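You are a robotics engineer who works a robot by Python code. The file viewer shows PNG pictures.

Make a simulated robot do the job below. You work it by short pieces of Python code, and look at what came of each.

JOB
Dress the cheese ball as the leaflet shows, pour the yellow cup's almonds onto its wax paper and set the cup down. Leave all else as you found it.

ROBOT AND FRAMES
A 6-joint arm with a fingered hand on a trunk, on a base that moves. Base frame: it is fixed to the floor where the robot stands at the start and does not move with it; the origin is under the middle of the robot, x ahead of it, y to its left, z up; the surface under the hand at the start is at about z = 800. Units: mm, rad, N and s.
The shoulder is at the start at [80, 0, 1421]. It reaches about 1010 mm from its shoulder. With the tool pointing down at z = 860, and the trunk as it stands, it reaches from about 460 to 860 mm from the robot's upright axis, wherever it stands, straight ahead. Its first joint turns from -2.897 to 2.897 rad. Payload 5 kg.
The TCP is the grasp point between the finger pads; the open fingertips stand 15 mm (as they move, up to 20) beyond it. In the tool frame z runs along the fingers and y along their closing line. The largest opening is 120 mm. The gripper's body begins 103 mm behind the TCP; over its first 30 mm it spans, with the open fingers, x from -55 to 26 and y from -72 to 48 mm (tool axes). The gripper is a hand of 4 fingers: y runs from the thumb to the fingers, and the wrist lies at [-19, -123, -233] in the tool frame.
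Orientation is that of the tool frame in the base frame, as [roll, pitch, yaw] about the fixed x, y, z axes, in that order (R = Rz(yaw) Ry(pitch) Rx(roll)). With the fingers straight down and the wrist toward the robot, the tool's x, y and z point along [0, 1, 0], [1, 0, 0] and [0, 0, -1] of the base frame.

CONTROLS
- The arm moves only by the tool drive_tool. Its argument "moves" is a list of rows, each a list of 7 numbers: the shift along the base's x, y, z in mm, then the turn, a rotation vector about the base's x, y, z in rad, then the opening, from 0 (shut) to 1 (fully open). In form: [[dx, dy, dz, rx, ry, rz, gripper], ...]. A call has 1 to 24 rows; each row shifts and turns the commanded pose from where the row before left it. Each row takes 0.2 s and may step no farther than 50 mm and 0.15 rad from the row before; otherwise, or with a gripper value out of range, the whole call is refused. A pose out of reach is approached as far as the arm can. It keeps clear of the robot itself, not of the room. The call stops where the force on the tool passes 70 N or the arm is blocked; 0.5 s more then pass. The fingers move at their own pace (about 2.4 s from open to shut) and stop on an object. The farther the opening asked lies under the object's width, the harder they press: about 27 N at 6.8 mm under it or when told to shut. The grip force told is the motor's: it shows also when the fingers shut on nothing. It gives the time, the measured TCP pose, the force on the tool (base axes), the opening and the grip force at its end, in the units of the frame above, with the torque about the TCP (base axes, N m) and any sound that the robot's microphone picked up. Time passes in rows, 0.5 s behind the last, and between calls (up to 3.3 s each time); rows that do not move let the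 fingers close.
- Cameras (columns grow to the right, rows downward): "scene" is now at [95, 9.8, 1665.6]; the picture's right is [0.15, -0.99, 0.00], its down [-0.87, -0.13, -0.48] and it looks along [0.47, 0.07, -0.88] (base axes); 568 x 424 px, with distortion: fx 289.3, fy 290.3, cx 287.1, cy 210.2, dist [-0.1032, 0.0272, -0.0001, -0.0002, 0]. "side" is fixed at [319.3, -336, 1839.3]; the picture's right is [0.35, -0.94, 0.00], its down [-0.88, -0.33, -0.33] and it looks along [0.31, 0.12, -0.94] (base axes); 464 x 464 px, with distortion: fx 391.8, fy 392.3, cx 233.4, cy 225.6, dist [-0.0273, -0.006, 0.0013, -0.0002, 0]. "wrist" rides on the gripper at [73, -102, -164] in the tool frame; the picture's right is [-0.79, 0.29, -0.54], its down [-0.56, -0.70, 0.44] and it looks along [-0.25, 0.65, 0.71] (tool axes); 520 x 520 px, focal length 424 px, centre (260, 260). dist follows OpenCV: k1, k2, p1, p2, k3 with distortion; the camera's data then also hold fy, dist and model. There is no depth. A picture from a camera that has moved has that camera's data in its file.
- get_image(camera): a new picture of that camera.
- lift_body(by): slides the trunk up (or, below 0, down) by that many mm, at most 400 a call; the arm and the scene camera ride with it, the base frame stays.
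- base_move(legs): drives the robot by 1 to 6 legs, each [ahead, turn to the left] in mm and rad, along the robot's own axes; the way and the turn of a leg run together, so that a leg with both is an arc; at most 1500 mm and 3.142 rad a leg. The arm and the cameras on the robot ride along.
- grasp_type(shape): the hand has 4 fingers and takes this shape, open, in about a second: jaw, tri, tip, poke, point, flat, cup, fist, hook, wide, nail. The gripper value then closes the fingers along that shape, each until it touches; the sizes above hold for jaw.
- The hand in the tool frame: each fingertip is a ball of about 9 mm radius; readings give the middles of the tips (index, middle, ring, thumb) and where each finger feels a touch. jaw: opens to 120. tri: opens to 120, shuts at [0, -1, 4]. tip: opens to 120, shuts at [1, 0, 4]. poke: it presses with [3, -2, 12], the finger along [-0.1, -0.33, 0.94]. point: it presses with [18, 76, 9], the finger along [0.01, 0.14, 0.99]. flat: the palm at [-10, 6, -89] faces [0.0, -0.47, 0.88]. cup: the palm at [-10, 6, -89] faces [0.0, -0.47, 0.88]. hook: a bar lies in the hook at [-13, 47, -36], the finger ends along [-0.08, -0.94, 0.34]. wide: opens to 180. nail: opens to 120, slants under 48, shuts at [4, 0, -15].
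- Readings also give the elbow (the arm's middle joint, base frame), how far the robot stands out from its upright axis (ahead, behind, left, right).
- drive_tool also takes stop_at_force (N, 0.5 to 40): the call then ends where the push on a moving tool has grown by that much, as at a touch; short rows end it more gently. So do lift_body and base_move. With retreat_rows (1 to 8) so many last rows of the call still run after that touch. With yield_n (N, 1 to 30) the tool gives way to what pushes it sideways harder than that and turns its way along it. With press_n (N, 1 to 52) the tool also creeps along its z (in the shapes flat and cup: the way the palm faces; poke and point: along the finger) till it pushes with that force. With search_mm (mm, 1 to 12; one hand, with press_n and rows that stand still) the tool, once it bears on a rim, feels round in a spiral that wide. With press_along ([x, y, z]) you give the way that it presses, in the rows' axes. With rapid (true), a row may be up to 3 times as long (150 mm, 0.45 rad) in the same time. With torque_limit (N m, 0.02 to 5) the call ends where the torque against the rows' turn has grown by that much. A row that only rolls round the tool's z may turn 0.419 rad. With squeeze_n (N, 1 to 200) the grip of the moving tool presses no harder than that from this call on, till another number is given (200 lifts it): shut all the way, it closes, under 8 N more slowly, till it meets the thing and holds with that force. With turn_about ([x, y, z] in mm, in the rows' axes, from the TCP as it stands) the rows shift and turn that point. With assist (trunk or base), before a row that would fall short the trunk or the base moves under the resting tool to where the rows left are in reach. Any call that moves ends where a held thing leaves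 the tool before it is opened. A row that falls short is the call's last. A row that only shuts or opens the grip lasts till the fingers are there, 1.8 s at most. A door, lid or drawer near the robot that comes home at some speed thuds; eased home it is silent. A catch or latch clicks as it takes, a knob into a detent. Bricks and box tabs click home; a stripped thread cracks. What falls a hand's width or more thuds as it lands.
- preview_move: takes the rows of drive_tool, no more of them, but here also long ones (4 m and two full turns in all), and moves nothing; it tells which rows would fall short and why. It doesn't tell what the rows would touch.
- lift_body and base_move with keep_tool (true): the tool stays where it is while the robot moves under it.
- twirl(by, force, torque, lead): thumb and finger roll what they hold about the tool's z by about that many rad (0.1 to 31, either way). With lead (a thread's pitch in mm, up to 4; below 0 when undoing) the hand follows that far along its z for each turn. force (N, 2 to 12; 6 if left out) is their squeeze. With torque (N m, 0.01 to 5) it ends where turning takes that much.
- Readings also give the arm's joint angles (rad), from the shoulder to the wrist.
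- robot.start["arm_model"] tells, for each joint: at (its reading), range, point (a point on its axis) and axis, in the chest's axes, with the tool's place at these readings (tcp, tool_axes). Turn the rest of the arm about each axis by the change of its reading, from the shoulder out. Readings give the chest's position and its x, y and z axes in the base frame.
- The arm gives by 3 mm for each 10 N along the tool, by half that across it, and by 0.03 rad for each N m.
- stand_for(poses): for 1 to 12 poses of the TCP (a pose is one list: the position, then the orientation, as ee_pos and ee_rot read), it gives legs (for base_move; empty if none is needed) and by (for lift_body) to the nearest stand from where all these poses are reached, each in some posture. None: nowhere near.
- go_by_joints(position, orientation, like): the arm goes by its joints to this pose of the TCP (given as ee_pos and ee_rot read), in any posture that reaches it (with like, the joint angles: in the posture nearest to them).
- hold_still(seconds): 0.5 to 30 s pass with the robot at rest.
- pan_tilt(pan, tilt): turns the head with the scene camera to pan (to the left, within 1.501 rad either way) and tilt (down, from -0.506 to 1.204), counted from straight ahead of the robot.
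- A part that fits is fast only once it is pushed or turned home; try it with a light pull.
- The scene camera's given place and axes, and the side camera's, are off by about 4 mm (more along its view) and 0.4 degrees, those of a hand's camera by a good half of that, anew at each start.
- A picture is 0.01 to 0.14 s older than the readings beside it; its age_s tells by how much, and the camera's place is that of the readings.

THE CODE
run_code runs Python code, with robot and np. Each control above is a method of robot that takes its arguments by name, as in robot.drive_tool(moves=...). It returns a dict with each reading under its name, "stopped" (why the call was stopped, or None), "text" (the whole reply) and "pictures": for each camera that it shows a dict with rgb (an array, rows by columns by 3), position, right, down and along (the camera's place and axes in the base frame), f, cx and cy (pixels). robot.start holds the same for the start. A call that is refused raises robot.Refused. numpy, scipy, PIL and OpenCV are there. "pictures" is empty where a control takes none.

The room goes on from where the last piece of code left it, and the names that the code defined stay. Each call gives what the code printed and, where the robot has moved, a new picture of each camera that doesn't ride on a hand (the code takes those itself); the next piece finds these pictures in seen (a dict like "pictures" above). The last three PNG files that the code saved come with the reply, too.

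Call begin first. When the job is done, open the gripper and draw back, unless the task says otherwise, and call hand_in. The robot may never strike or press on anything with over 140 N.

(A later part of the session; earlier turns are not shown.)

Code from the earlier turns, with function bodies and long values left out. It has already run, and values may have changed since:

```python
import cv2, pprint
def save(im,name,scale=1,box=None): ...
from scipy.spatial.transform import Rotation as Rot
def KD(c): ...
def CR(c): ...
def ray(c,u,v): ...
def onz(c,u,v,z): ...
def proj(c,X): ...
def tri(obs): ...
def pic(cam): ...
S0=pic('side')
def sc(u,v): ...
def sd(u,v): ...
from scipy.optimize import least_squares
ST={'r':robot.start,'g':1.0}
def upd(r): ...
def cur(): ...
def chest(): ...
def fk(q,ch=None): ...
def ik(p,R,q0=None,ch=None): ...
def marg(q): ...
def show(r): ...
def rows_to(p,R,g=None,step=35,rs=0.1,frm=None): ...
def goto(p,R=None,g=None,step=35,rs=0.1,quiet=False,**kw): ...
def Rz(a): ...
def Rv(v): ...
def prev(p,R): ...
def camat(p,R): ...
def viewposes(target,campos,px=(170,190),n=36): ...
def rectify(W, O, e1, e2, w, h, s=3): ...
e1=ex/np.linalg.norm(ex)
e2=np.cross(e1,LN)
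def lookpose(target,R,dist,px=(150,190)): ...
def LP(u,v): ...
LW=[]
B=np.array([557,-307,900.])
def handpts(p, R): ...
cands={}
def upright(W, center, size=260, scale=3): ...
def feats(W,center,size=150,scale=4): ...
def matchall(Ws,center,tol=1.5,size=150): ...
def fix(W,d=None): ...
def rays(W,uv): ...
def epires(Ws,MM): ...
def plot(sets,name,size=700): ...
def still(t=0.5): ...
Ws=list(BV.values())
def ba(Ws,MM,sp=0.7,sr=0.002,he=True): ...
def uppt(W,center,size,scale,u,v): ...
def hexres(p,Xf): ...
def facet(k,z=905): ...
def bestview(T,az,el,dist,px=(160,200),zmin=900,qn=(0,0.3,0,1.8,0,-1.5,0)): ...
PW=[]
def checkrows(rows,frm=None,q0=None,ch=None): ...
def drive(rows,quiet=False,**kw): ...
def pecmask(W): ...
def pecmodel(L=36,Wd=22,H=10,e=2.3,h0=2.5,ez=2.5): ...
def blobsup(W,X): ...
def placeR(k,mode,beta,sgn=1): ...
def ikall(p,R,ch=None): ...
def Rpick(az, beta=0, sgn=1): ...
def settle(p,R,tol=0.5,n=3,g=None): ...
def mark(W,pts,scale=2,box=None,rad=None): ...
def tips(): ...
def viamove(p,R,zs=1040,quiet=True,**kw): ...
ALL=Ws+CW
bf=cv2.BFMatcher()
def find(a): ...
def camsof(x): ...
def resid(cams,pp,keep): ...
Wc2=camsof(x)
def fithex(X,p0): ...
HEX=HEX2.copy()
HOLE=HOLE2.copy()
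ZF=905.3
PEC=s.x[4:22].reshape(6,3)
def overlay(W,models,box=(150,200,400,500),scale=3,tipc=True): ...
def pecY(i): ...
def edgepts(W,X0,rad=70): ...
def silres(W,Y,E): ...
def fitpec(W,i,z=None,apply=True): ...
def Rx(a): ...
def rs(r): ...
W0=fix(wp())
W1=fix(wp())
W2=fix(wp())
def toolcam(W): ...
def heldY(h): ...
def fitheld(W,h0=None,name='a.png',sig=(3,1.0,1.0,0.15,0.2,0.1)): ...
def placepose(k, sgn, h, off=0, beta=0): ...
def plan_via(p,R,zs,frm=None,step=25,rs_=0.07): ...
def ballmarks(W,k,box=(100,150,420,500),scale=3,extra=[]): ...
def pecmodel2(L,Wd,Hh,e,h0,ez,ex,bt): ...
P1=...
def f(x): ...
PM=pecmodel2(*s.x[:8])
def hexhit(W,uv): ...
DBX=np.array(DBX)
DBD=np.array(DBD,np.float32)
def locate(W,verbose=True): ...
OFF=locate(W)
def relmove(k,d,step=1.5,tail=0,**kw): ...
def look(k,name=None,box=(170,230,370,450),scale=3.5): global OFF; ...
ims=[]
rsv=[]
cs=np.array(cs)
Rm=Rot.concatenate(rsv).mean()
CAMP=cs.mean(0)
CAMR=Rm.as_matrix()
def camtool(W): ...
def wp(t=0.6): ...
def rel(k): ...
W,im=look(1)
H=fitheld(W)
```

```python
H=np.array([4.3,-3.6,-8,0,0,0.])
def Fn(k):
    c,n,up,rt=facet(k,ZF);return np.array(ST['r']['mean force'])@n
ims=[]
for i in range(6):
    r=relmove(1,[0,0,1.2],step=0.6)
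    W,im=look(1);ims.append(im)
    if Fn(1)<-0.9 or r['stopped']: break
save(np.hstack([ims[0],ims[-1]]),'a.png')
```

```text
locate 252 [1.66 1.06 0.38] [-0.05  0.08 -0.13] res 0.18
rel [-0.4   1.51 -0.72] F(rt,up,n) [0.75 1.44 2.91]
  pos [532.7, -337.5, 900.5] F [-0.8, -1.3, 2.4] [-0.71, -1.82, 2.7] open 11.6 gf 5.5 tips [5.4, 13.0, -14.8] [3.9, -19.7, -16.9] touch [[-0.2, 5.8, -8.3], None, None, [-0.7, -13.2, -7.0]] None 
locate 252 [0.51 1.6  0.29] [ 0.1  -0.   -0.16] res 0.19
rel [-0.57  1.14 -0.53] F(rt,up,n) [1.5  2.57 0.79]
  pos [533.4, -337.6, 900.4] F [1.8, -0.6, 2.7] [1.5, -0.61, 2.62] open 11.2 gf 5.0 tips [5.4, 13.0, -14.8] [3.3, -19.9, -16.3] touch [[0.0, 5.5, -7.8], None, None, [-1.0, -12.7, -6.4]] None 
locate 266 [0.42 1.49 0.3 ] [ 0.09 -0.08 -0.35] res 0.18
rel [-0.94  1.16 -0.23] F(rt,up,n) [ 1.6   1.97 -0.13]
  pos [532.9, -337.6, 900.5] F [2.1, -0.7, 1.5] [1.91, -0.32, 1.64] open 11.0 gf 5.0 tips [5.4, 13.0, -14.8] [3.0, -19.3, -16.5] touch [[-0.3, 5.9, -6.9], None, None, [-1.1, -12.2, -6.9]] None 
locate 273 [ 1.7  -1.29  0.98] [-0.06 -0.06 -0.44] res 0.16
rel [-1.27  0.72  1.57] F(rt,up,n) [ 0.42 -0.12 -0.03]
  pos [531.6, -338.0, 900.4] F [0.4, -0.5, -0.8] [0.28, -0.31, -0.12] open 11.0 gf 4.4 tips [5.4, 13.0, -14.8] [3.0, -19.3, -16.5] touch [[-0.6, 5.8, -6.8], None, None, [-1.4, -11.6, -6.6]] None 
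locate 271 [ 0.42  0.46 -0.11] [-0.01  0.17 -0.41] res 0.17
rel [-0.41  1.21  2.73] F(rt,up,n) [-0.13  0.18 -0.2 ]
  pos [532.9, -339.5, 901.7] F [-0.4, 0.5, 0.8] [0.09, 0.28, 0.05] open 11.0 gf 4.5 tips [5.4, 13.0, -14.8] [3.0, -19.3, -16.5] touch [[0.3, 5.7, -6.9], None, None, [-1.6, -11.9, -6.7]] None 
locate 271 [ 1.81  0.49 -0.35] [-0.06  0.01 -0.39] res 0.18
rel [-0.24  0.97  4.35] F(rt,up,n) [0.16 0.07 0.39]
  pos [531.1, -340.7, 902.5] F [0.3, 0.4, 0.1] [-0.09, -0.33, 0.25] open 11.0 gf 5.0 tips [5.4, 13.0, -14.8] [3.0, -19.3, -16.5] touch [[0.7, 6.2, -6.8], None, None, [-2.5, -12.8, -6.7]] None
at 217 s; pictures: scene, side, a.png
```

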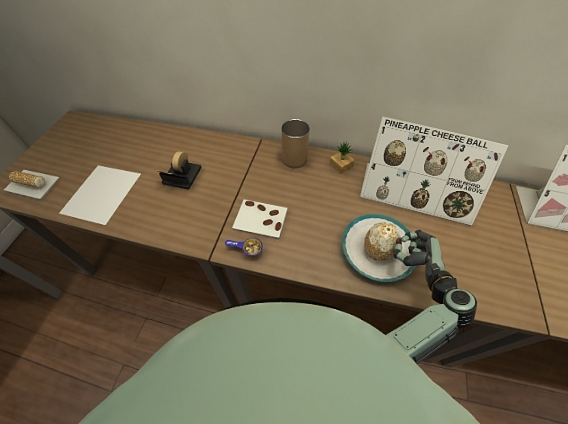

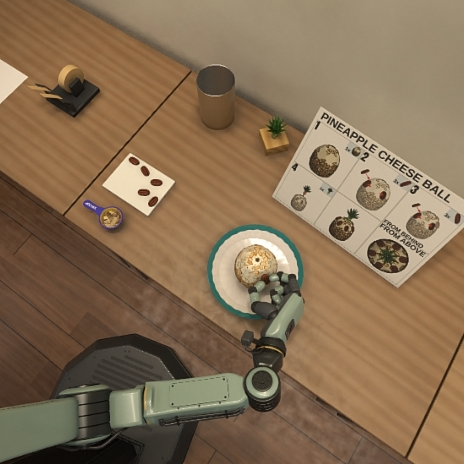

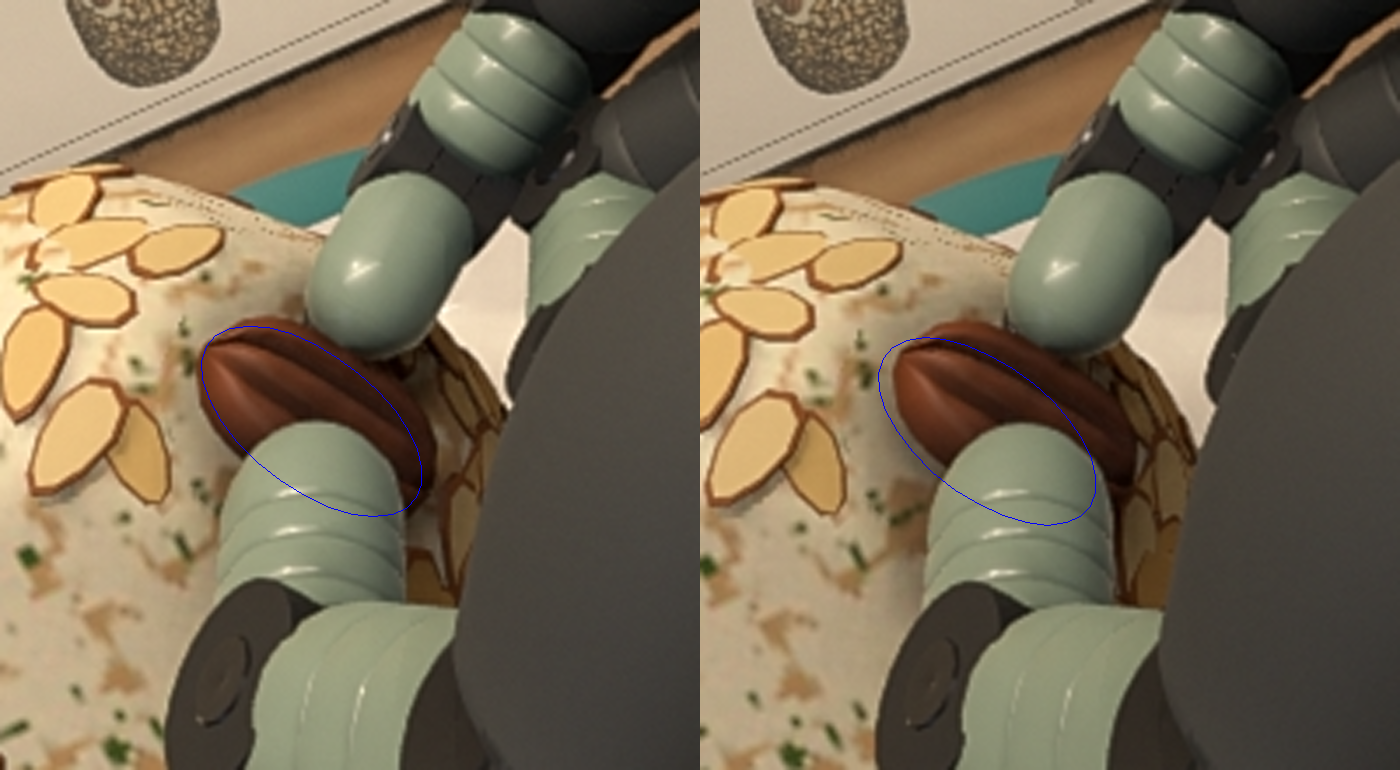

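```python
def bgshift(Wa,Wb):
    # ball shift in the fixed side camera (px)
    a=cv2.cvtColor(np.asarray(Wa['rgb'],np.uint8),cv2.COLOR_RGB2GRAY).astype(np.float32);b=cv2.cvtColor(np.asarray(Wb['rgb'],np.uint8),cv2.COLOR_RGB2GRAY).astype(np.float32)
    out=[]
    for (x0,y0,x1,y1) in [(236,244,268,266),(205,225,240,300)]:
        M=np.eye(2,3,dtype=np.float32)
        try: M=cv2.findTransformECC(a[y0:y1,x0:x1],b[y0:y1,x0:x1],M,cv2.MOTION_TRANSLATION)[1];out.append(M[:,2]*2.4)
        except Exception as e: out.append(None)
    return out
d=rel(1);r=relmove(1,[0,-0.5,-d[2]-0.5],step=0.8)
W,im0=look(1)
for i in range(8):
    r=relmove(1,[0,0,-1.3],step=0.7)
    W,im=look(1);print('   ball,plate shift mm',bgshift(S0,pic('side')))
    if Fn(1)>8.5 or r['stopped']: break
save(np.hstack([im0,im]),'a.png')
```

```text
locate 273 [1.01 1.74 0.38] [ 0.07 -0.11 -0.36] res 0.18
rel [-0.3  -0.24 -0.14] F(rt,up,n) [1.3  0.38 0.88]
  pos [533.3, -338.2, 899.0] F [1.0, -1.0, 0.0] [0.54, -1.31, 0.77] open 11.1 gf 5.0 tips [5.4, 13.0, -14.8] [3.0, -19.3, -16.5] touch [[0.1, 6.4, -7.3], None, None, [-1.4, -12.1, -7.0]] None 
locate 262 [0.99 1.85 0.4 ] [ 0.09 -0.1  -0.27] res 0.18
rel [-0.09 -0.52 -0.26] F(rt,up,n) [0.19 0.17 3.52]
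  pos [533.5, -338.3, 898.7] F [-1.7, -2.5, 1.5] [-1.92, -2.27, 1.91] open 11.4 gf 4.5 tips [5.4, 13.0, -14.8] [2.9, -19.2, -15.5] touch [[-0.2, 5.6, -8.8], None, None, [-0.4, -12.9, -7.3]] None 
   ball,plate shift mm [array([-0.25, -1.35], dtype=float32), array([-0.21, -0.1 ], dtype=float32)]
locate 254 [ 2.32  1.65 -0.06] [ 0.08  0.03 -0.65] res 0.19
rel [-0.29 -0.78 -0.29] F(rt,up,n) [-0.44  0.48  3.81]
  pos [534.8, -337.3, 898.1] F [-2.4, -0.6, 2.0] [-2.44, -1.9, 2.32] open 11.4 gf 5.1 tips [5.4, 13.0, -14.8] [2.9, -19.2, -15.5] touch [[0.1, 5.8, -7.8], None, None, [-0.8, -13.2, -6.8]] None 
   ball,plate shift mm [array([-0.87, -2.14], dtype=float32), array([-0.3 , -0.16], dtype=float32)]
locate 250 [1.4  2.4  0.45] [ 0.06  0.06 -0.9 ] res 0.17
rel [-0.38 -1.12 -0.58] F(rt,up,n) [-1.02  1.41  5.59]
  pos [535.2, -336.8, 897.7] F [-2.4, -2.4, 3.7] [-3.6, -2.28, 4.02] open 11.7 gf 5.0 tips [5.4, 13.0, -14.8] [3.6, -20.1, -15.6] touch [[-0.7, 6.0, -7.6], None, None, [1.2, -13.0, -8.4]] None 
   ball,plate shift mm [array([-0.81, -3.04], dtype=float32), array([-0.33, -0.26], dtype=float32)]
locate 246 [2.47 1.52 1.16] [ 0.03 -0.11 -1.13] res 0.2
rel [-0.53 -1.3  -0.71] F(rt,up,n) [-0.37  1.68  5.47]
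  pos [533.8, -336.4, 897.5] F [-3.9, -2.8, 4.3] [-2.97, -2.56, 4.19] open 11.8 gf 5.0 tips [5.4, 13.0, -14.8] [3.6, -20.1, -15.6] touch [[0.6, 5.4, -9.1], None, None, [1.5, -13.2, -8.5]] None 
   ball,plate shift mm [array([-1.71, -3.71], dtype=float32), array([-0.43, -0.3 ], dtype=float32)]
locate 246 [ 3.24  2.99 -0.07] [ 0.13 -0.01 -1.  ] res 0.19
rel [-0.51 -1.22 -0.56] F(rt,up,n) [-0.44  1.76  5.67]
  pos [536.3, -335.1, 898.8] F [-2.8, -2.6, 4.8] [-3.11, -2.6, 4.36] open 11.8 gf 5.2 tips [5.4, 13.0, -14.8] [3.6, -20.1, -15.6] touch [[-0.4, 6.6, -7.0], None, None, [0.6, -13.1, -7.8]] None 
   ball,plate shift mm [array([-1.86, -4.83], dtype=float32), array([-0.53, -0.4 ], dtype=float32)]
locate 243 [4.31 5.26 0.6 ] [ 0.03  0.04 -1.08] res 0.18
rel [-0.5  -1.22 -0.73] F(rt,up,n) [-0.43  1.6   6.06]
  pos [538.3, -333.8, 898.2] F [-2.7, -2.1, 4.1] [-3.39, -2.91, 4.41] open 11.8 gf 4.6 tips [5.4, 13.0, -14.8] [3.6, -20.1, -15.6] touch [[0.2, 5.6, -8.0], None, None, [1.4, -13.1, -8.1]] None 
   ball,plate shift mm [array([-2.36, -6.13], dtype=float32), array([-0.56, -0.5 ], dtype=float32)]
locate 259 [4.58 3.53 0.76] [ 0.02  0.03 -0.97] res 0.17
rel [-0.55 -1.08 -0.55] F(rt,up,n) [0.84 1.13 5.51]
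  pos [537.5, -334.1, 899.0] F [-2.3, -3.6, 4.5] [-2.31, -3.62, 3.73] open 11.5 gf 4.9 tips [5.4, 13.0, -14.8] [3.8, -20.3, -15.7] touch [[0.7, 6.3, -8.1], None, None, [0.8, -13.5, -8.4]] None 
   ball,plate shift mm [array([-2.74, -6.74], dtype=float32), array([-0.67, -0.52], dtype=float32)]
locate 232 [6.51 5.69 0.49] [ 0.04 -0.06 -1.36] res 0.17
rel [-0.85 -1.34 -1.09] F(rt,up,n) [0.88 2.67 6.47]
  pos [538.2, -333.4, 897.6] F [-2.7, -3.3, 4.5] [-2.32, -3.69, 5.55] open 11.9 gf 4.8 tips [5.4, 13.0, -14.8] [3.8, -20.3, -15.7] touch [[-0.7, 5.4, -7.4], None, None, [0.8, -12.4, -9.0]] None 
   ball,plate shift mm [array([-3.16, -7.13], dtype=float32), array([-0.76, -0.52], dtype=float32)]
at 230 s; pictures: scene, side, a.png
```

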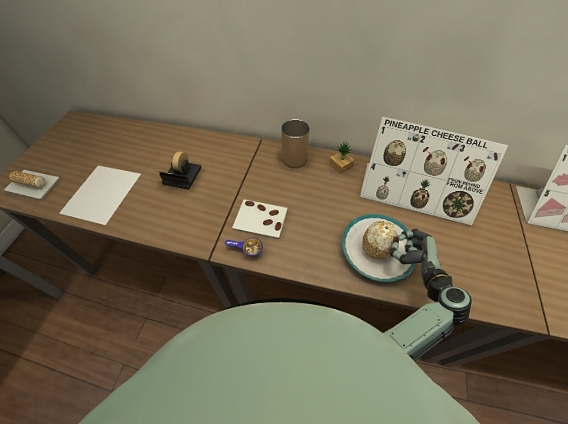

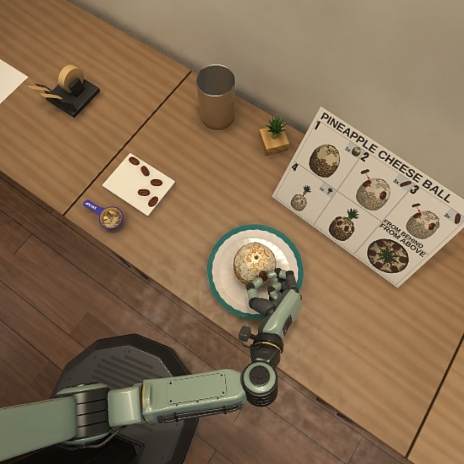

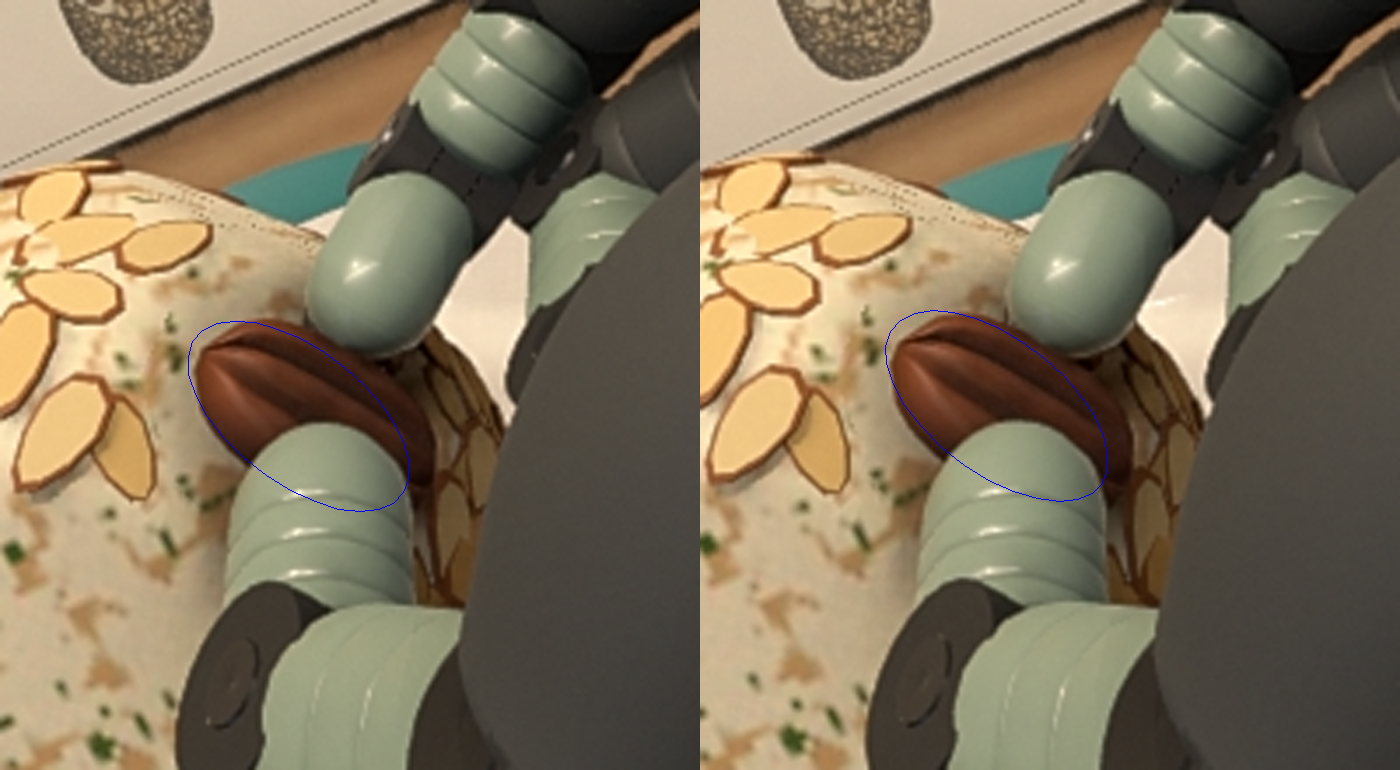

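```python
r=relmove(1,[0,-0.5,1.2],step=0.7)
W,im0=look(1)
if Fn(1)>2.8:
    r=relmove(1,[0,0,0.6],step=0.7);W,im0=look(1)
r=drive([[0,0,0,0,0,0,0.2]],True)
W,im1=look(1)
save(np.hstack([im0,im1]),'a.png')
```

```text
locate 232 [5.95 4.56 0.44] [-0.01 -0.05 -1.28] res 0.19
rel [-0.69 -1.48 -1.19] F(rt,up,n) [-0.22  4.57  6.03]
  pos [538.3, -333.6, 897.4] F [-2.1, -1.3, 6.4] [-2.2, -1.97, 6.97] open 11.8 gf 5.3 tips [5.4, 13.0, -14.8] [3.8, -20.3, -15.7] touch [[0.2, 5.4, -8.2], None, None, [1.0, -12.9, -7.9]] None 
locate 236 [5.96 4.78 0.37] [ 0.07 -0.17 -1.24] res 0.19
rel [-0.85 -1.5  -0.94] F(rt,up,n) [1.16 3.09 3.95]
  pos [538.1, -333.5, 897.5] F [-0.6, -1.8, 3.8] [-0.46, -2.16, 4.65] open 11.7 gf 4.3 tips [5.4, 13.0, -14.8] [3.8, -20.3, -15.7] touch [[-0.8, 6.0, -8.1], None, None, [1.0, -11.6, -7.3]] None 
locate 239 [5.9  4.54 0.47] [-0.03 -0.01 -1.35] res 0.17
rel [-0.82 -1.52 -1.06] F(rt,up,n) [-0.13  0.16 -0.4 ]
  pos [538.1, -333.6, 897.5] F [0.0, -0.2, 0.2] [0.2, 0.4, -0.06] open 24.6 gf 0.0 tips [3.9, 21.7, -15.2] [2.8, -21.9, -15.6] touch None None
at 235 s; pictures: scene, side, a.png
```

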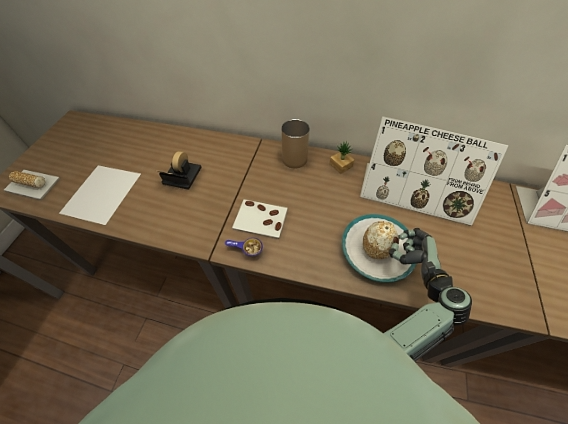

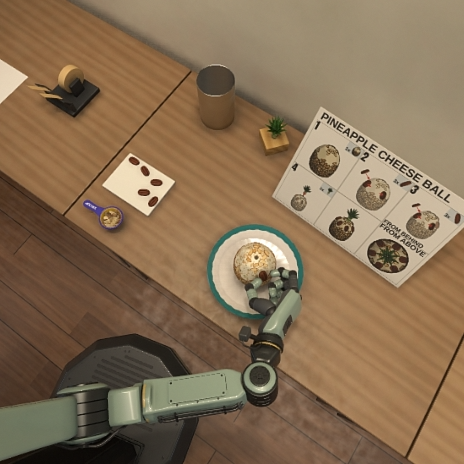

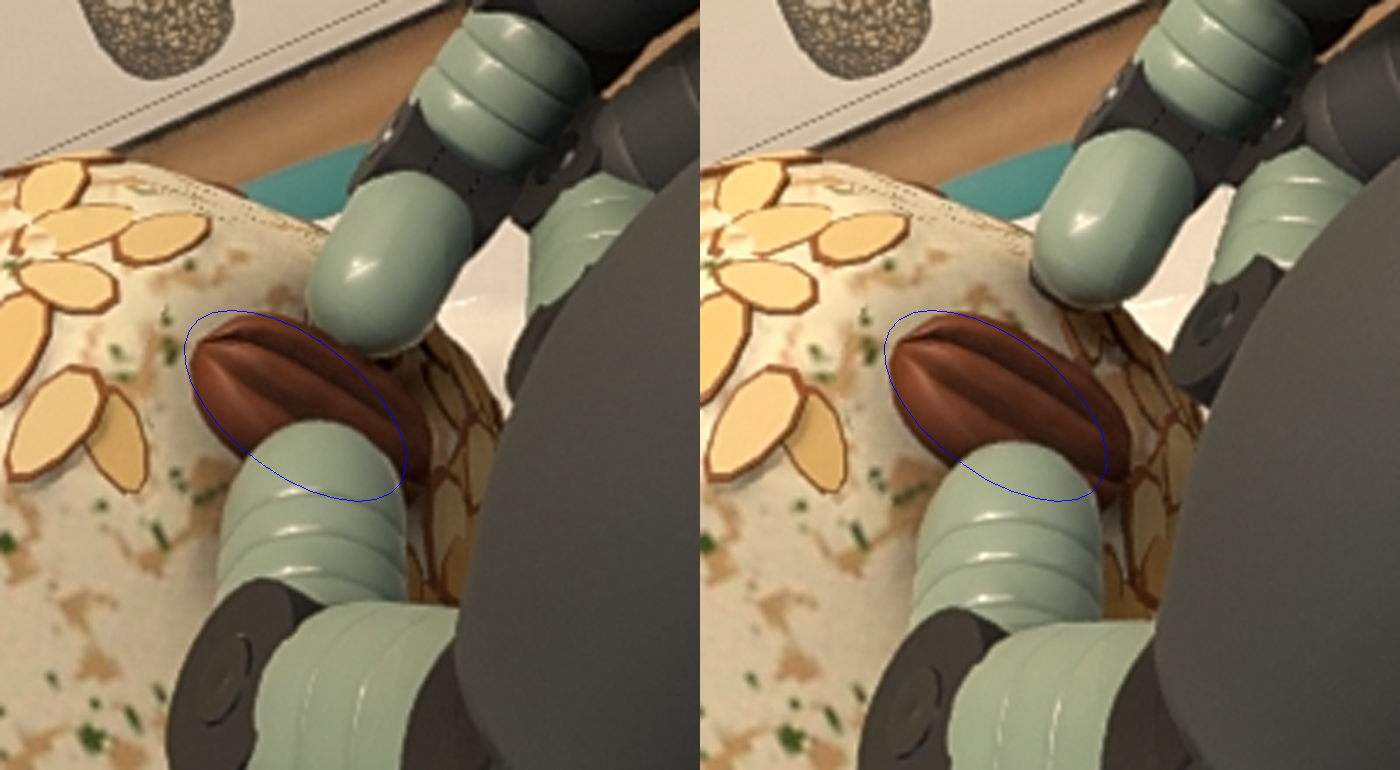

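```python
BT=np.array([5.5,4.5,0.]);BYAW=np.radians(-1.3)
B0=np.array([HEX[0],HEX[1],900.])
def b2w(X_): return (np.array(X_)-B0)@Rz(BYAW).T+B0+BT
facet0=facet
def facet(k,z=None):
    c,n,up,rt=facet0(k,ZF if z is None else z);Q=Rz(BYAW);return b2w(c),Q@n,Q@up,Q@rt
def locate(W,verbose=True,update=False):
    global BT,BYAW
    uv,de=feats(W,B+BT,150)
    ms=bf.match(de,DBD);ms=[m for m in ms if m.distance<260]
    if len(ms)<5: print('locate: few');return None
    A=np.array([uv[m.queryIdx] for m in ms]);X_=b2w(DBX[[m.trainIdx for m in ms]]);Bc=B0+BT
    e=A-proj(W,X_);k=np.linalg.norm(e,axis=1)<35
    if k.sum()<5: print('locate: few',k.sum());return None
    cnt=(np.linalg.norm(e[k][:,None]-e[k][None],axis=2)<3).sum(1);e0=e[k][np.argmax(cnt)]
    k=np.linalg.norm(e-e0,axis=1)<5
    if k.sum()<5: print('locate: few',k.sum());return None
    A=A[k];X_=X_[k]
    s=least_squares(lambda x:np.r_[(proj(W,(X_-Bc)@Rv(x[3:]).T+Bc+x[:3])-A).ravel()/0.6,x[:2]/3.0,x[2]/1.0,x[3:5]/0.003,x[5]/0.02],np.zeros(6),loss='soft_l1')
    if verbose: print('locate',k.sum(),'ball',BT+s.x[:3],'yaw',round(np.degrees(BYAW+s.x[5]),2),'res',round(np.median(np.abs(s.fun[:-6]))*0.6,2))
    if update:
        BT=BT+[s.x[0],s.x[1],0];BYAW+=s.x[5];return np.array([0,0,s.x[2]])
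    return s.x[:3]
def ballmarks(W,k,box=(100,150,420,500),scale=3,extra=[]):
    im=overlay(W,extra,box,scale,False)
    def pl(P,col):
        uv=(proj(W,P)-box[:2]+0.5)*scale-0.5;cv2.polylines(im,[np.round(uv).astype(np.int32)],True,col,1)
    th=np.linspace(0,2*np.pi,30)[:,None]
    pl(b2w(HOLE)+5.5*(np.cos(th)*[1,0,0]+np.sin(th)*[0,1,0]),(255,0,0))
    c,n,up,rt=facet(k);pl(c+10*np.cos(th)*rt+17.5*np.sin(th)*up,(0,0,255))
    return im
def look(k,name=None,box=(170,230,370,450),scale=3.5):
    global OFF
    W=fix(wp());o=locate(W,update=True)
    if o is not None: OFF=o
    c,n,up,rt=facet(k);F=np.array(ST['r']['mean force'])
    print('rel',rel(k),'F(rt,up,n)',np.array([F@rt,F@up,F@n]),'open',ST['r']['opening'],'touch',ST['r'].get('touch'))
    Wo=dict(W);Wo['position']=W['position']-OFF
    im=ballmarks(Wo,k,box,scale)
    if name: save(im,name)
    return W,im
def cur():
    r=ST['r']; return np.array(r['ee_pos'],float),Rot.from_euler('xyz',r['ee_rot']).as_matrix()
relmove(1,[0,0,10],step=2);relmove(1,[0,0,40],step=10)
Wa,im=look(1)
_,p,R,q,_,_=cands[(135,35)]
viamove(p,R,zs=1000)
Wb=fix(wp());locate(Wb,update=True)
c,n,up,rt=facet(1)
save(np.hstack([upright(Wa,c,70,9),upright(Wb,c,70,9)]),'a.png')
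```

```text
locate 319 ball [4.97 4.16 0.41] yaw -1.48 res 0.17
rel [-0.01 -3.71 46.51] F(rt,up,n) [ 0.32 -0.01 -0.24] open 24.6 touch None
locate 469 ball [ 5.69  5.94 -0.33] yaw -1.29 res 0.1
at 245 s; pictures: scene, side, a.png
```

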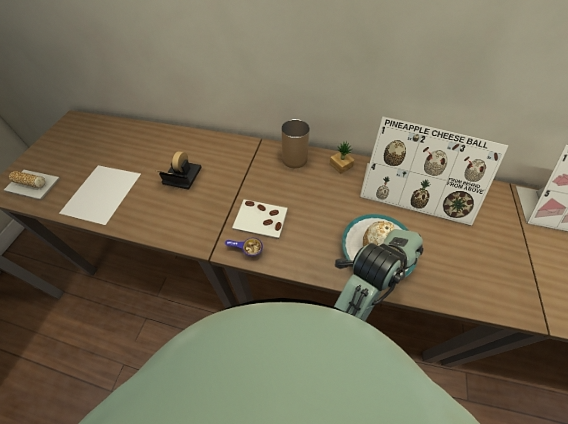

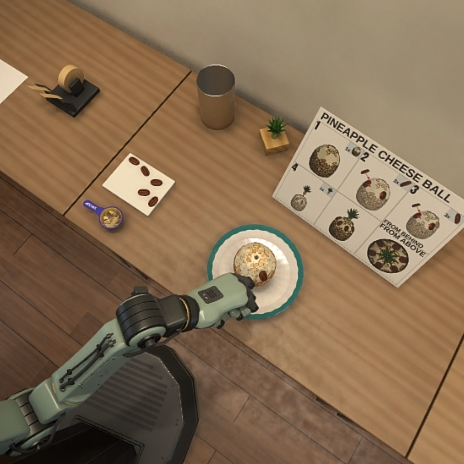

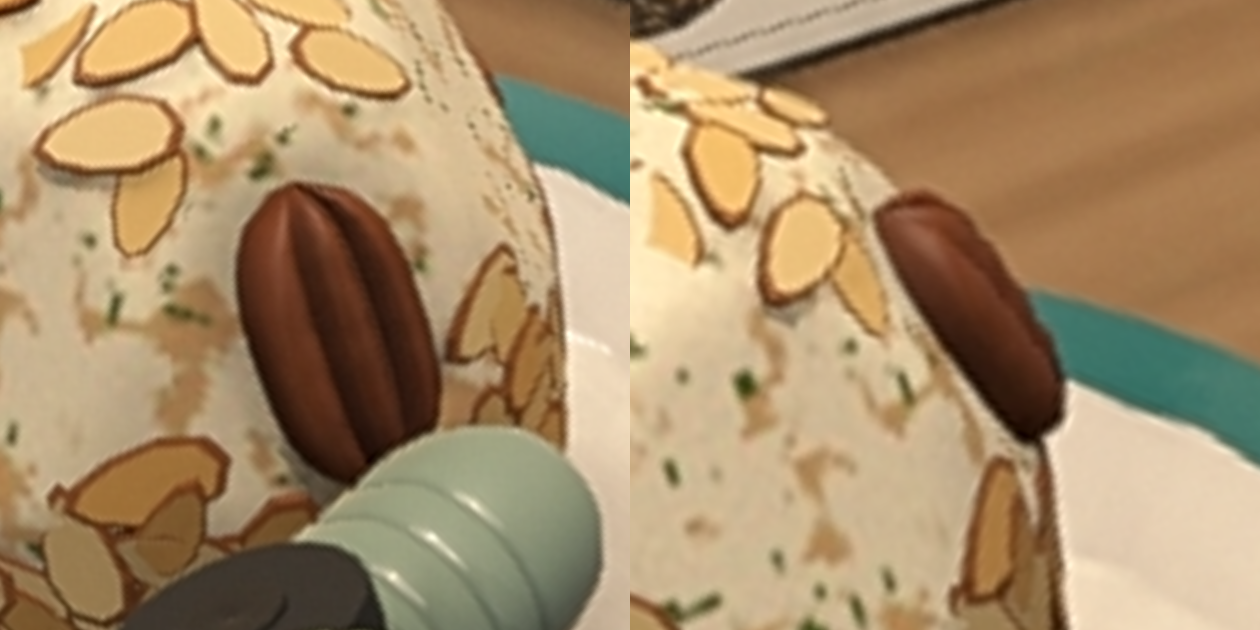

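```python
def onfacetY(k,x):
    c,n,up,rt=facet(k);Rp=np.array([up,np.cross(n,up),n]).T
    return PM@Rz(np.radians(x[3])).T@Rp.T+c+x[0]*rt+x[1]*up+x[2]*n
def ballcam(W):
    o=locate(W,False);W2=dict(W);W2['position']=W['position']-o;return W2
Wa2,Wb2=ballcam(Wa),ballcam(Wb)
def ovu(W,k,xs,size=70,scale=9):
    c=facet(k)[0];im=upright(W,c,size,scale).copy()
    d=c-W['position'];D=np.linalg.norm(d);d/=D;r=np.cross(d,[0,0,1.]);r/=np.linalg.norm(r);dn=np.cross(d,r)
    for x_,col in xs:
        Y=onfacetY(k,x_)-W['position'];uv=np.c_[Y@r,Y@dn]/(Y@d)[:,None]*D*scale+size*scale/2
        cv2.polylines(im,[cv2.convexHull(np.round(uv).astype(np.int32))],True,col,1)
    return im
save(np.hstack([ovu(W_,1,[([0,0,0,0],(0,255,0)),([0,-2,0,0],(0,0,255))]) for W_ in (Wa2,Wb2)]),'a.png')
t=LP(575,690)
W_=fix(ST['W'])
l1=rectify(LW[1],LP(575,690)-45*e1-60*e2,e1,e2,90,120,7)
cl=b2w(B0)
l2=upright(ballcam(fix(Ws[3])) if False else Wc2[1],B0,130,840/130)
save(np.hstack([l1,l2]),'b.png')
```

```text
at 245 s; pictures: a.png, b.png
```

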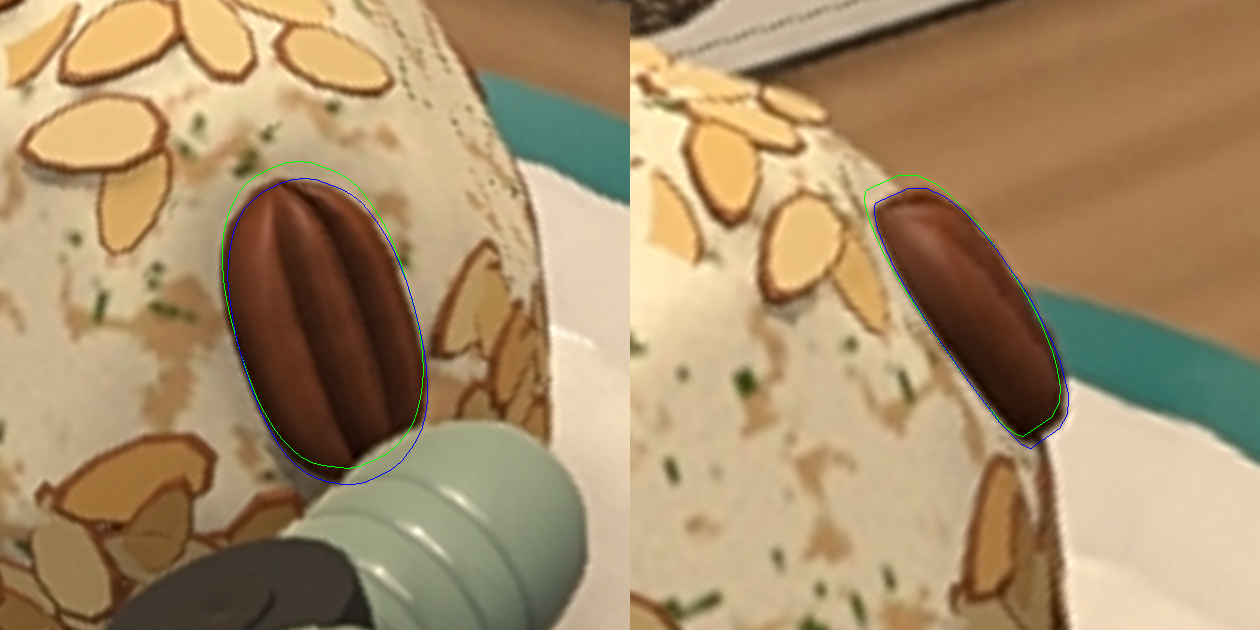

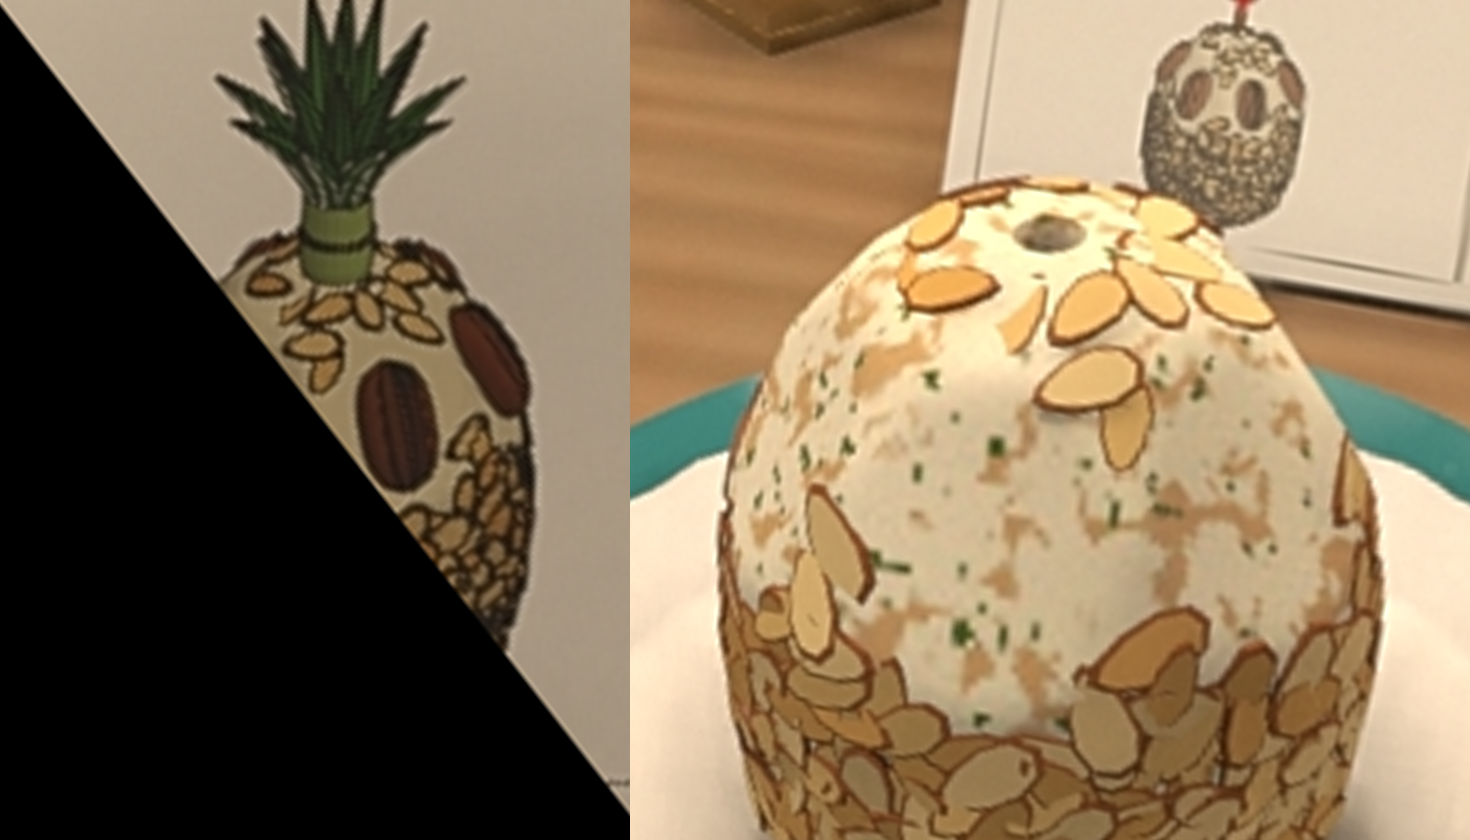

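```python
PEC[:]=P1;ZB=811.0;ZF=905.5
GN=np.array([3.8,-1.5,0])
def relto(p,R,step=8,**kw):
    p0,R0=ST['W']['tool']
    return drive(rows_to(p,R,step=step,rs=0.06,frm=(p0,R0)),True,**kw)
def yaz(i,prefer=0):
    a=PEC[i][2]-90
    while a-prefer>90:a-=180
    while a-prefer<-90:a+=180
    return a
def hover(i,prefer=0,zs=1000,first=True):
    a,b,t=PEC[i];R=Rpick(yaz(i,prefer))
    if first:
        drive([[0,0,0,0,0,0,0.27]],True)
        r=viamove(np.array([a,b,ZB+26])-R@GN,R,zs=zs)
        if r['stopped']: return
    W=fix(wp());fitpec(W,i);ims=[overlay(W,[pecY(i)],(180,230,380,470),3,False)]
    a,b,t=PEC[i];R=Rpick(yaz(i,prefer))
    relto(np.array([a,b,ZB+8])-R@GN,R)
    W=fix(wp());fitpec(W,i);ims.append(overlay(W,[pecY(i)],(180,230,380,470),3,False))
    p,R=W['tool'];print('pecan in tool',R.T@(np.array([*PEC[i][:2],ZB])-p),'tips',ST['r']['fingertips'][0],ST['r']['fingertips'][3])
    save(np.hstack(ims),'a.png')
def pinch(i,prefer=0):
    a,b,t=PEC[i];R=Rpick(yaz(i,prefer))
    relto(np.array([a,b,ZB+0.5])-R@GN,R,step=4)
    r=drive([[0,0,0,0,0,0,ST['g']]]*8,True,press_n=3);rs(r)
    W0=fix(wp(0.5))
    r=drive([[0,0,0,0,0,0,0.0]]*4,True,squeeze_n=5,press_n=3);rs(r)
    W1=fix(wp(0.5))
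    r=drive([[0,0,8,0,0,0,0.0]]*2,True);rs(r)
    W2=fix(wp());rs(ST['r'])
    save(np.hstack([overlay(W_,[],(210,240,370,430),3.2,False) for W_ in (W0,W1,W2)]),'b.png')
hover(4)
```

```text
pec 4 [660.45  63.92 107.2 ] d [-1.4  -0.54 -0.28] n 109 res 0.11 0.25
pec 4 [662.38  63.85 107.72] d [ 1.93 -0.07  0.52] n 57 res 0.09 0.33
pecan in tool [ 3.6  -2.41  7.71] tips [4.3, 24.4, -14.9] [2.7, -26.2, -16.4]
at 253 s; pictures: scene, side, a.png
```

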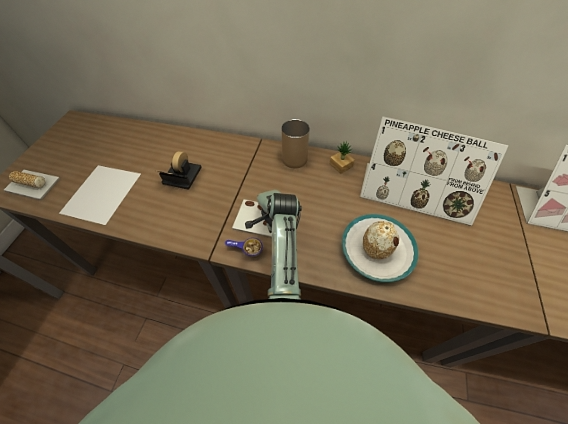

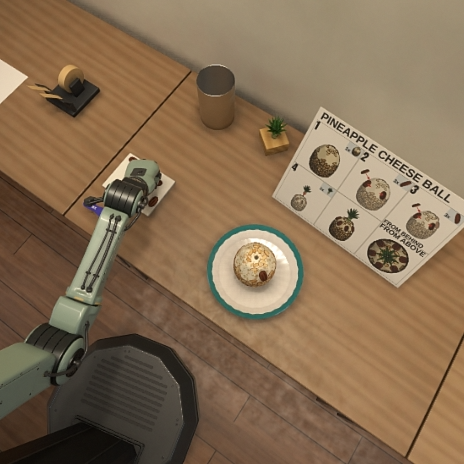

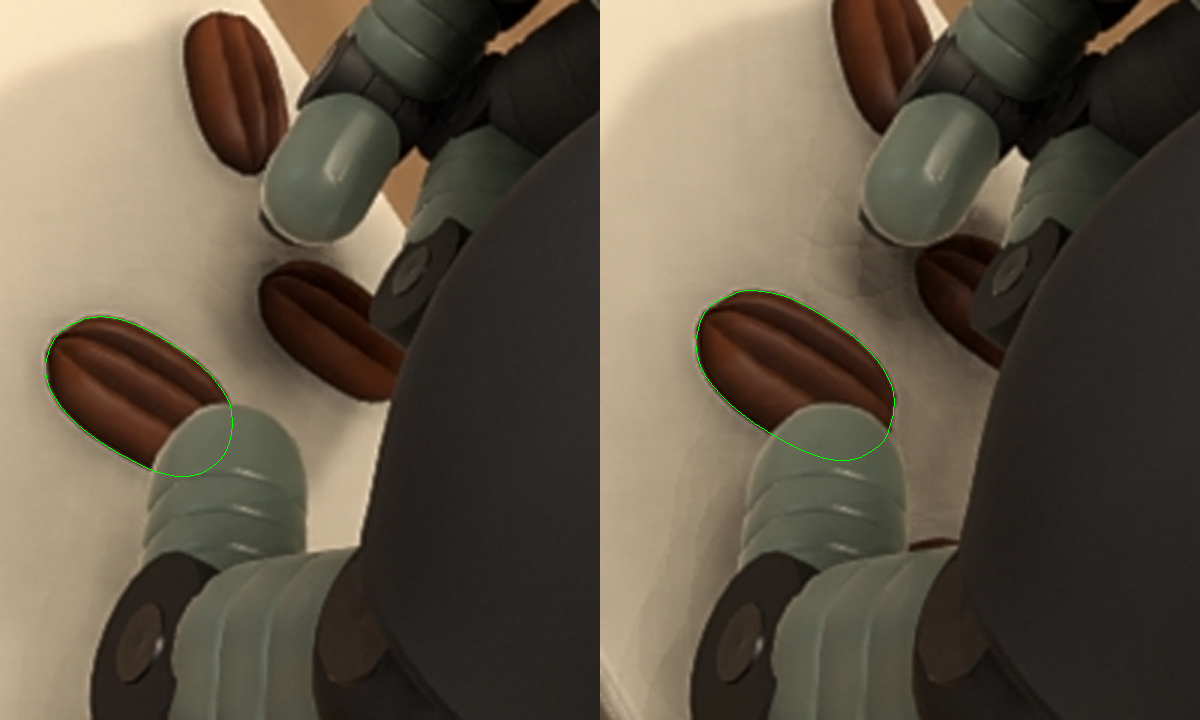

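```python
pinch(4)
```

```text
pos [664.9, 62.5, 806.9] F [-0.2, 0.6, 4.1] [0.28, -0.11, 1.18] open 31.9 gf 0.0 tips [2.6, 24.4, -15.1] [2.7, -26.2, -16.4] touch [[8.7, 19.8, -6.0], None, None, None] None 
  pos [664.4, 61.5, 805.6] F [0.0, -0.4, 5.1] [0.38, 0.14, 2.96] open 11.8 gf 5.2 tips [4.7, 13.9, -15.4] [2.5, -18.6, -15.6] touch [[3.9, 7.9, -7.3], None, None, [1.7, -11.5, -8.8]] None 
  pos [663.2, 62.0, 819.6] F [-0.2, 0.2, 0.3] None open 11.5 gf 4.6 tips [4.7, 12.1, -14.1] [2.5, -18.6, -15.6] touch [[-0.6, 5.9, -6.9], None, None, [-2.1, -11.7, -6.5]] None 
  pos [663.7, 62.1, 819.6] F [-0.5, -0.3, -0.5] [0.1, 0.12, -0.09] open 11.5 gf 5.0 tips [4.7, 12.1, -14.1] [2.5, -18.6, -15.6] touch [[-0.2, 5.4, -7.1], None, None, [-1.8, -11.8, -6.4]] None
at 260 s; pictures: scene, side, b.png
```

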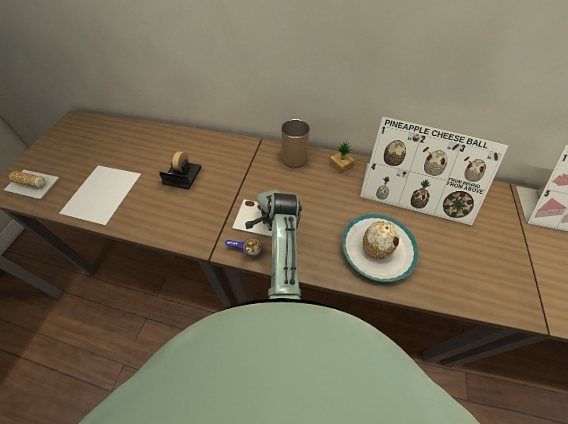

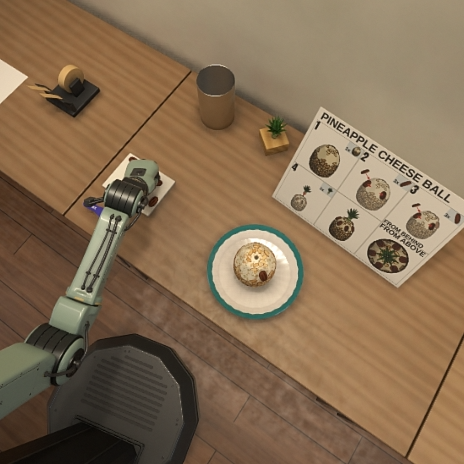

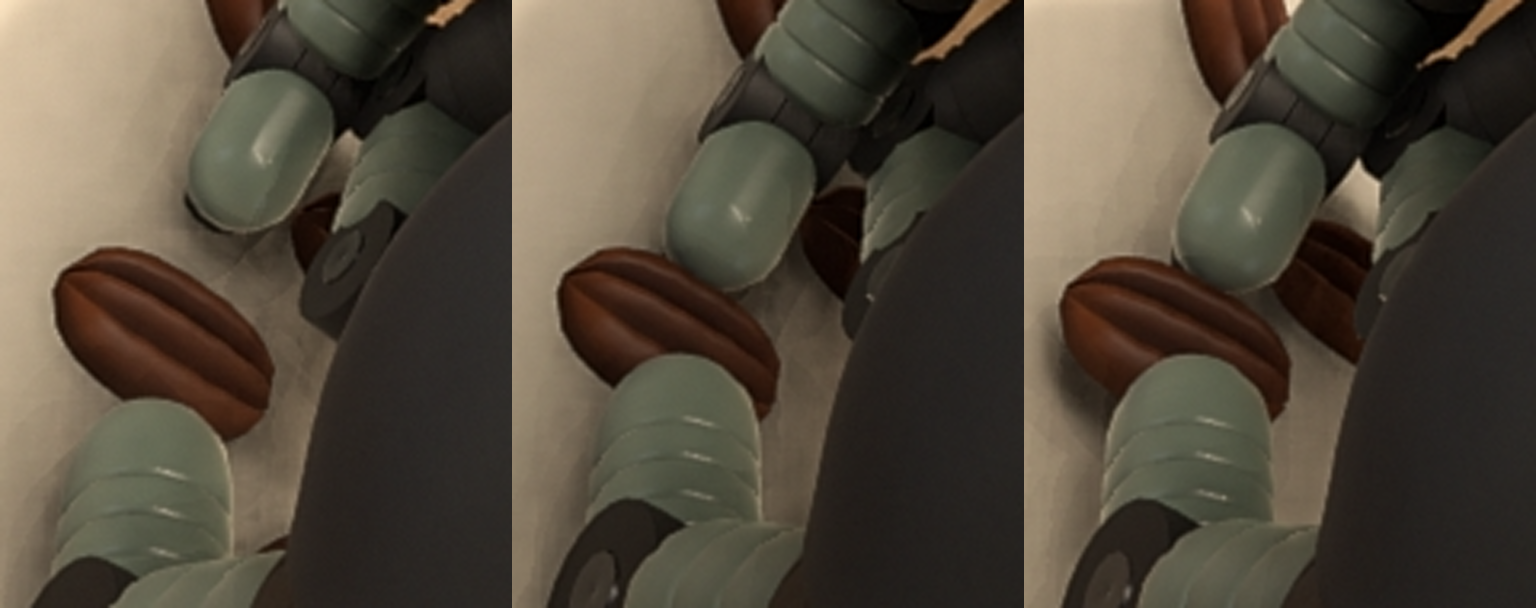

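```python
H0=np.array([4.3,-3.4,-8,0,0,0.])
def tofacet(k,sg,zs=1010,off=40):
    global H
    H=H0.copy()
    p,R=placepose(k,sg,H,off)
    r=viamove(p,R,zs=zs);rs(r)
    if r['stopped']: return
    W,im=look(k,'b.png',(60,170,420,520),2.5)
    try: return fitheld(W)
    except Exception as e: print(e)
h=tofacet(5,-1)
```

```text
pos [549.3, -238.2, 929.0] F [0.6, 0.0, 0.2] None open 10.8 gf 4.7 tips [4.7, 12.1, -14.1] [4.2, -19.3, -15.8] touch [[-0.5, 6.9, -6.2], None, None, [-1.7, -12.4, -6.0]] None 
locate 249 ball [ 5.58  6.57 -1.36] yaw -1.23 res 0.19
rel [-2.    2.2  40.26] F(rt,up,n) [0.02 0.01 0.12] open 10.8 touch [[0.0, 7.1, -7.6], None, None, [-0.6, -12.7, -5.8]]
held [ 4.93 -3.44 -7.44] [ 2.15 -6.66 -1.66] n 85 sd 0.23
at 267 s; pictures: scene, side, b.png, a.png
```

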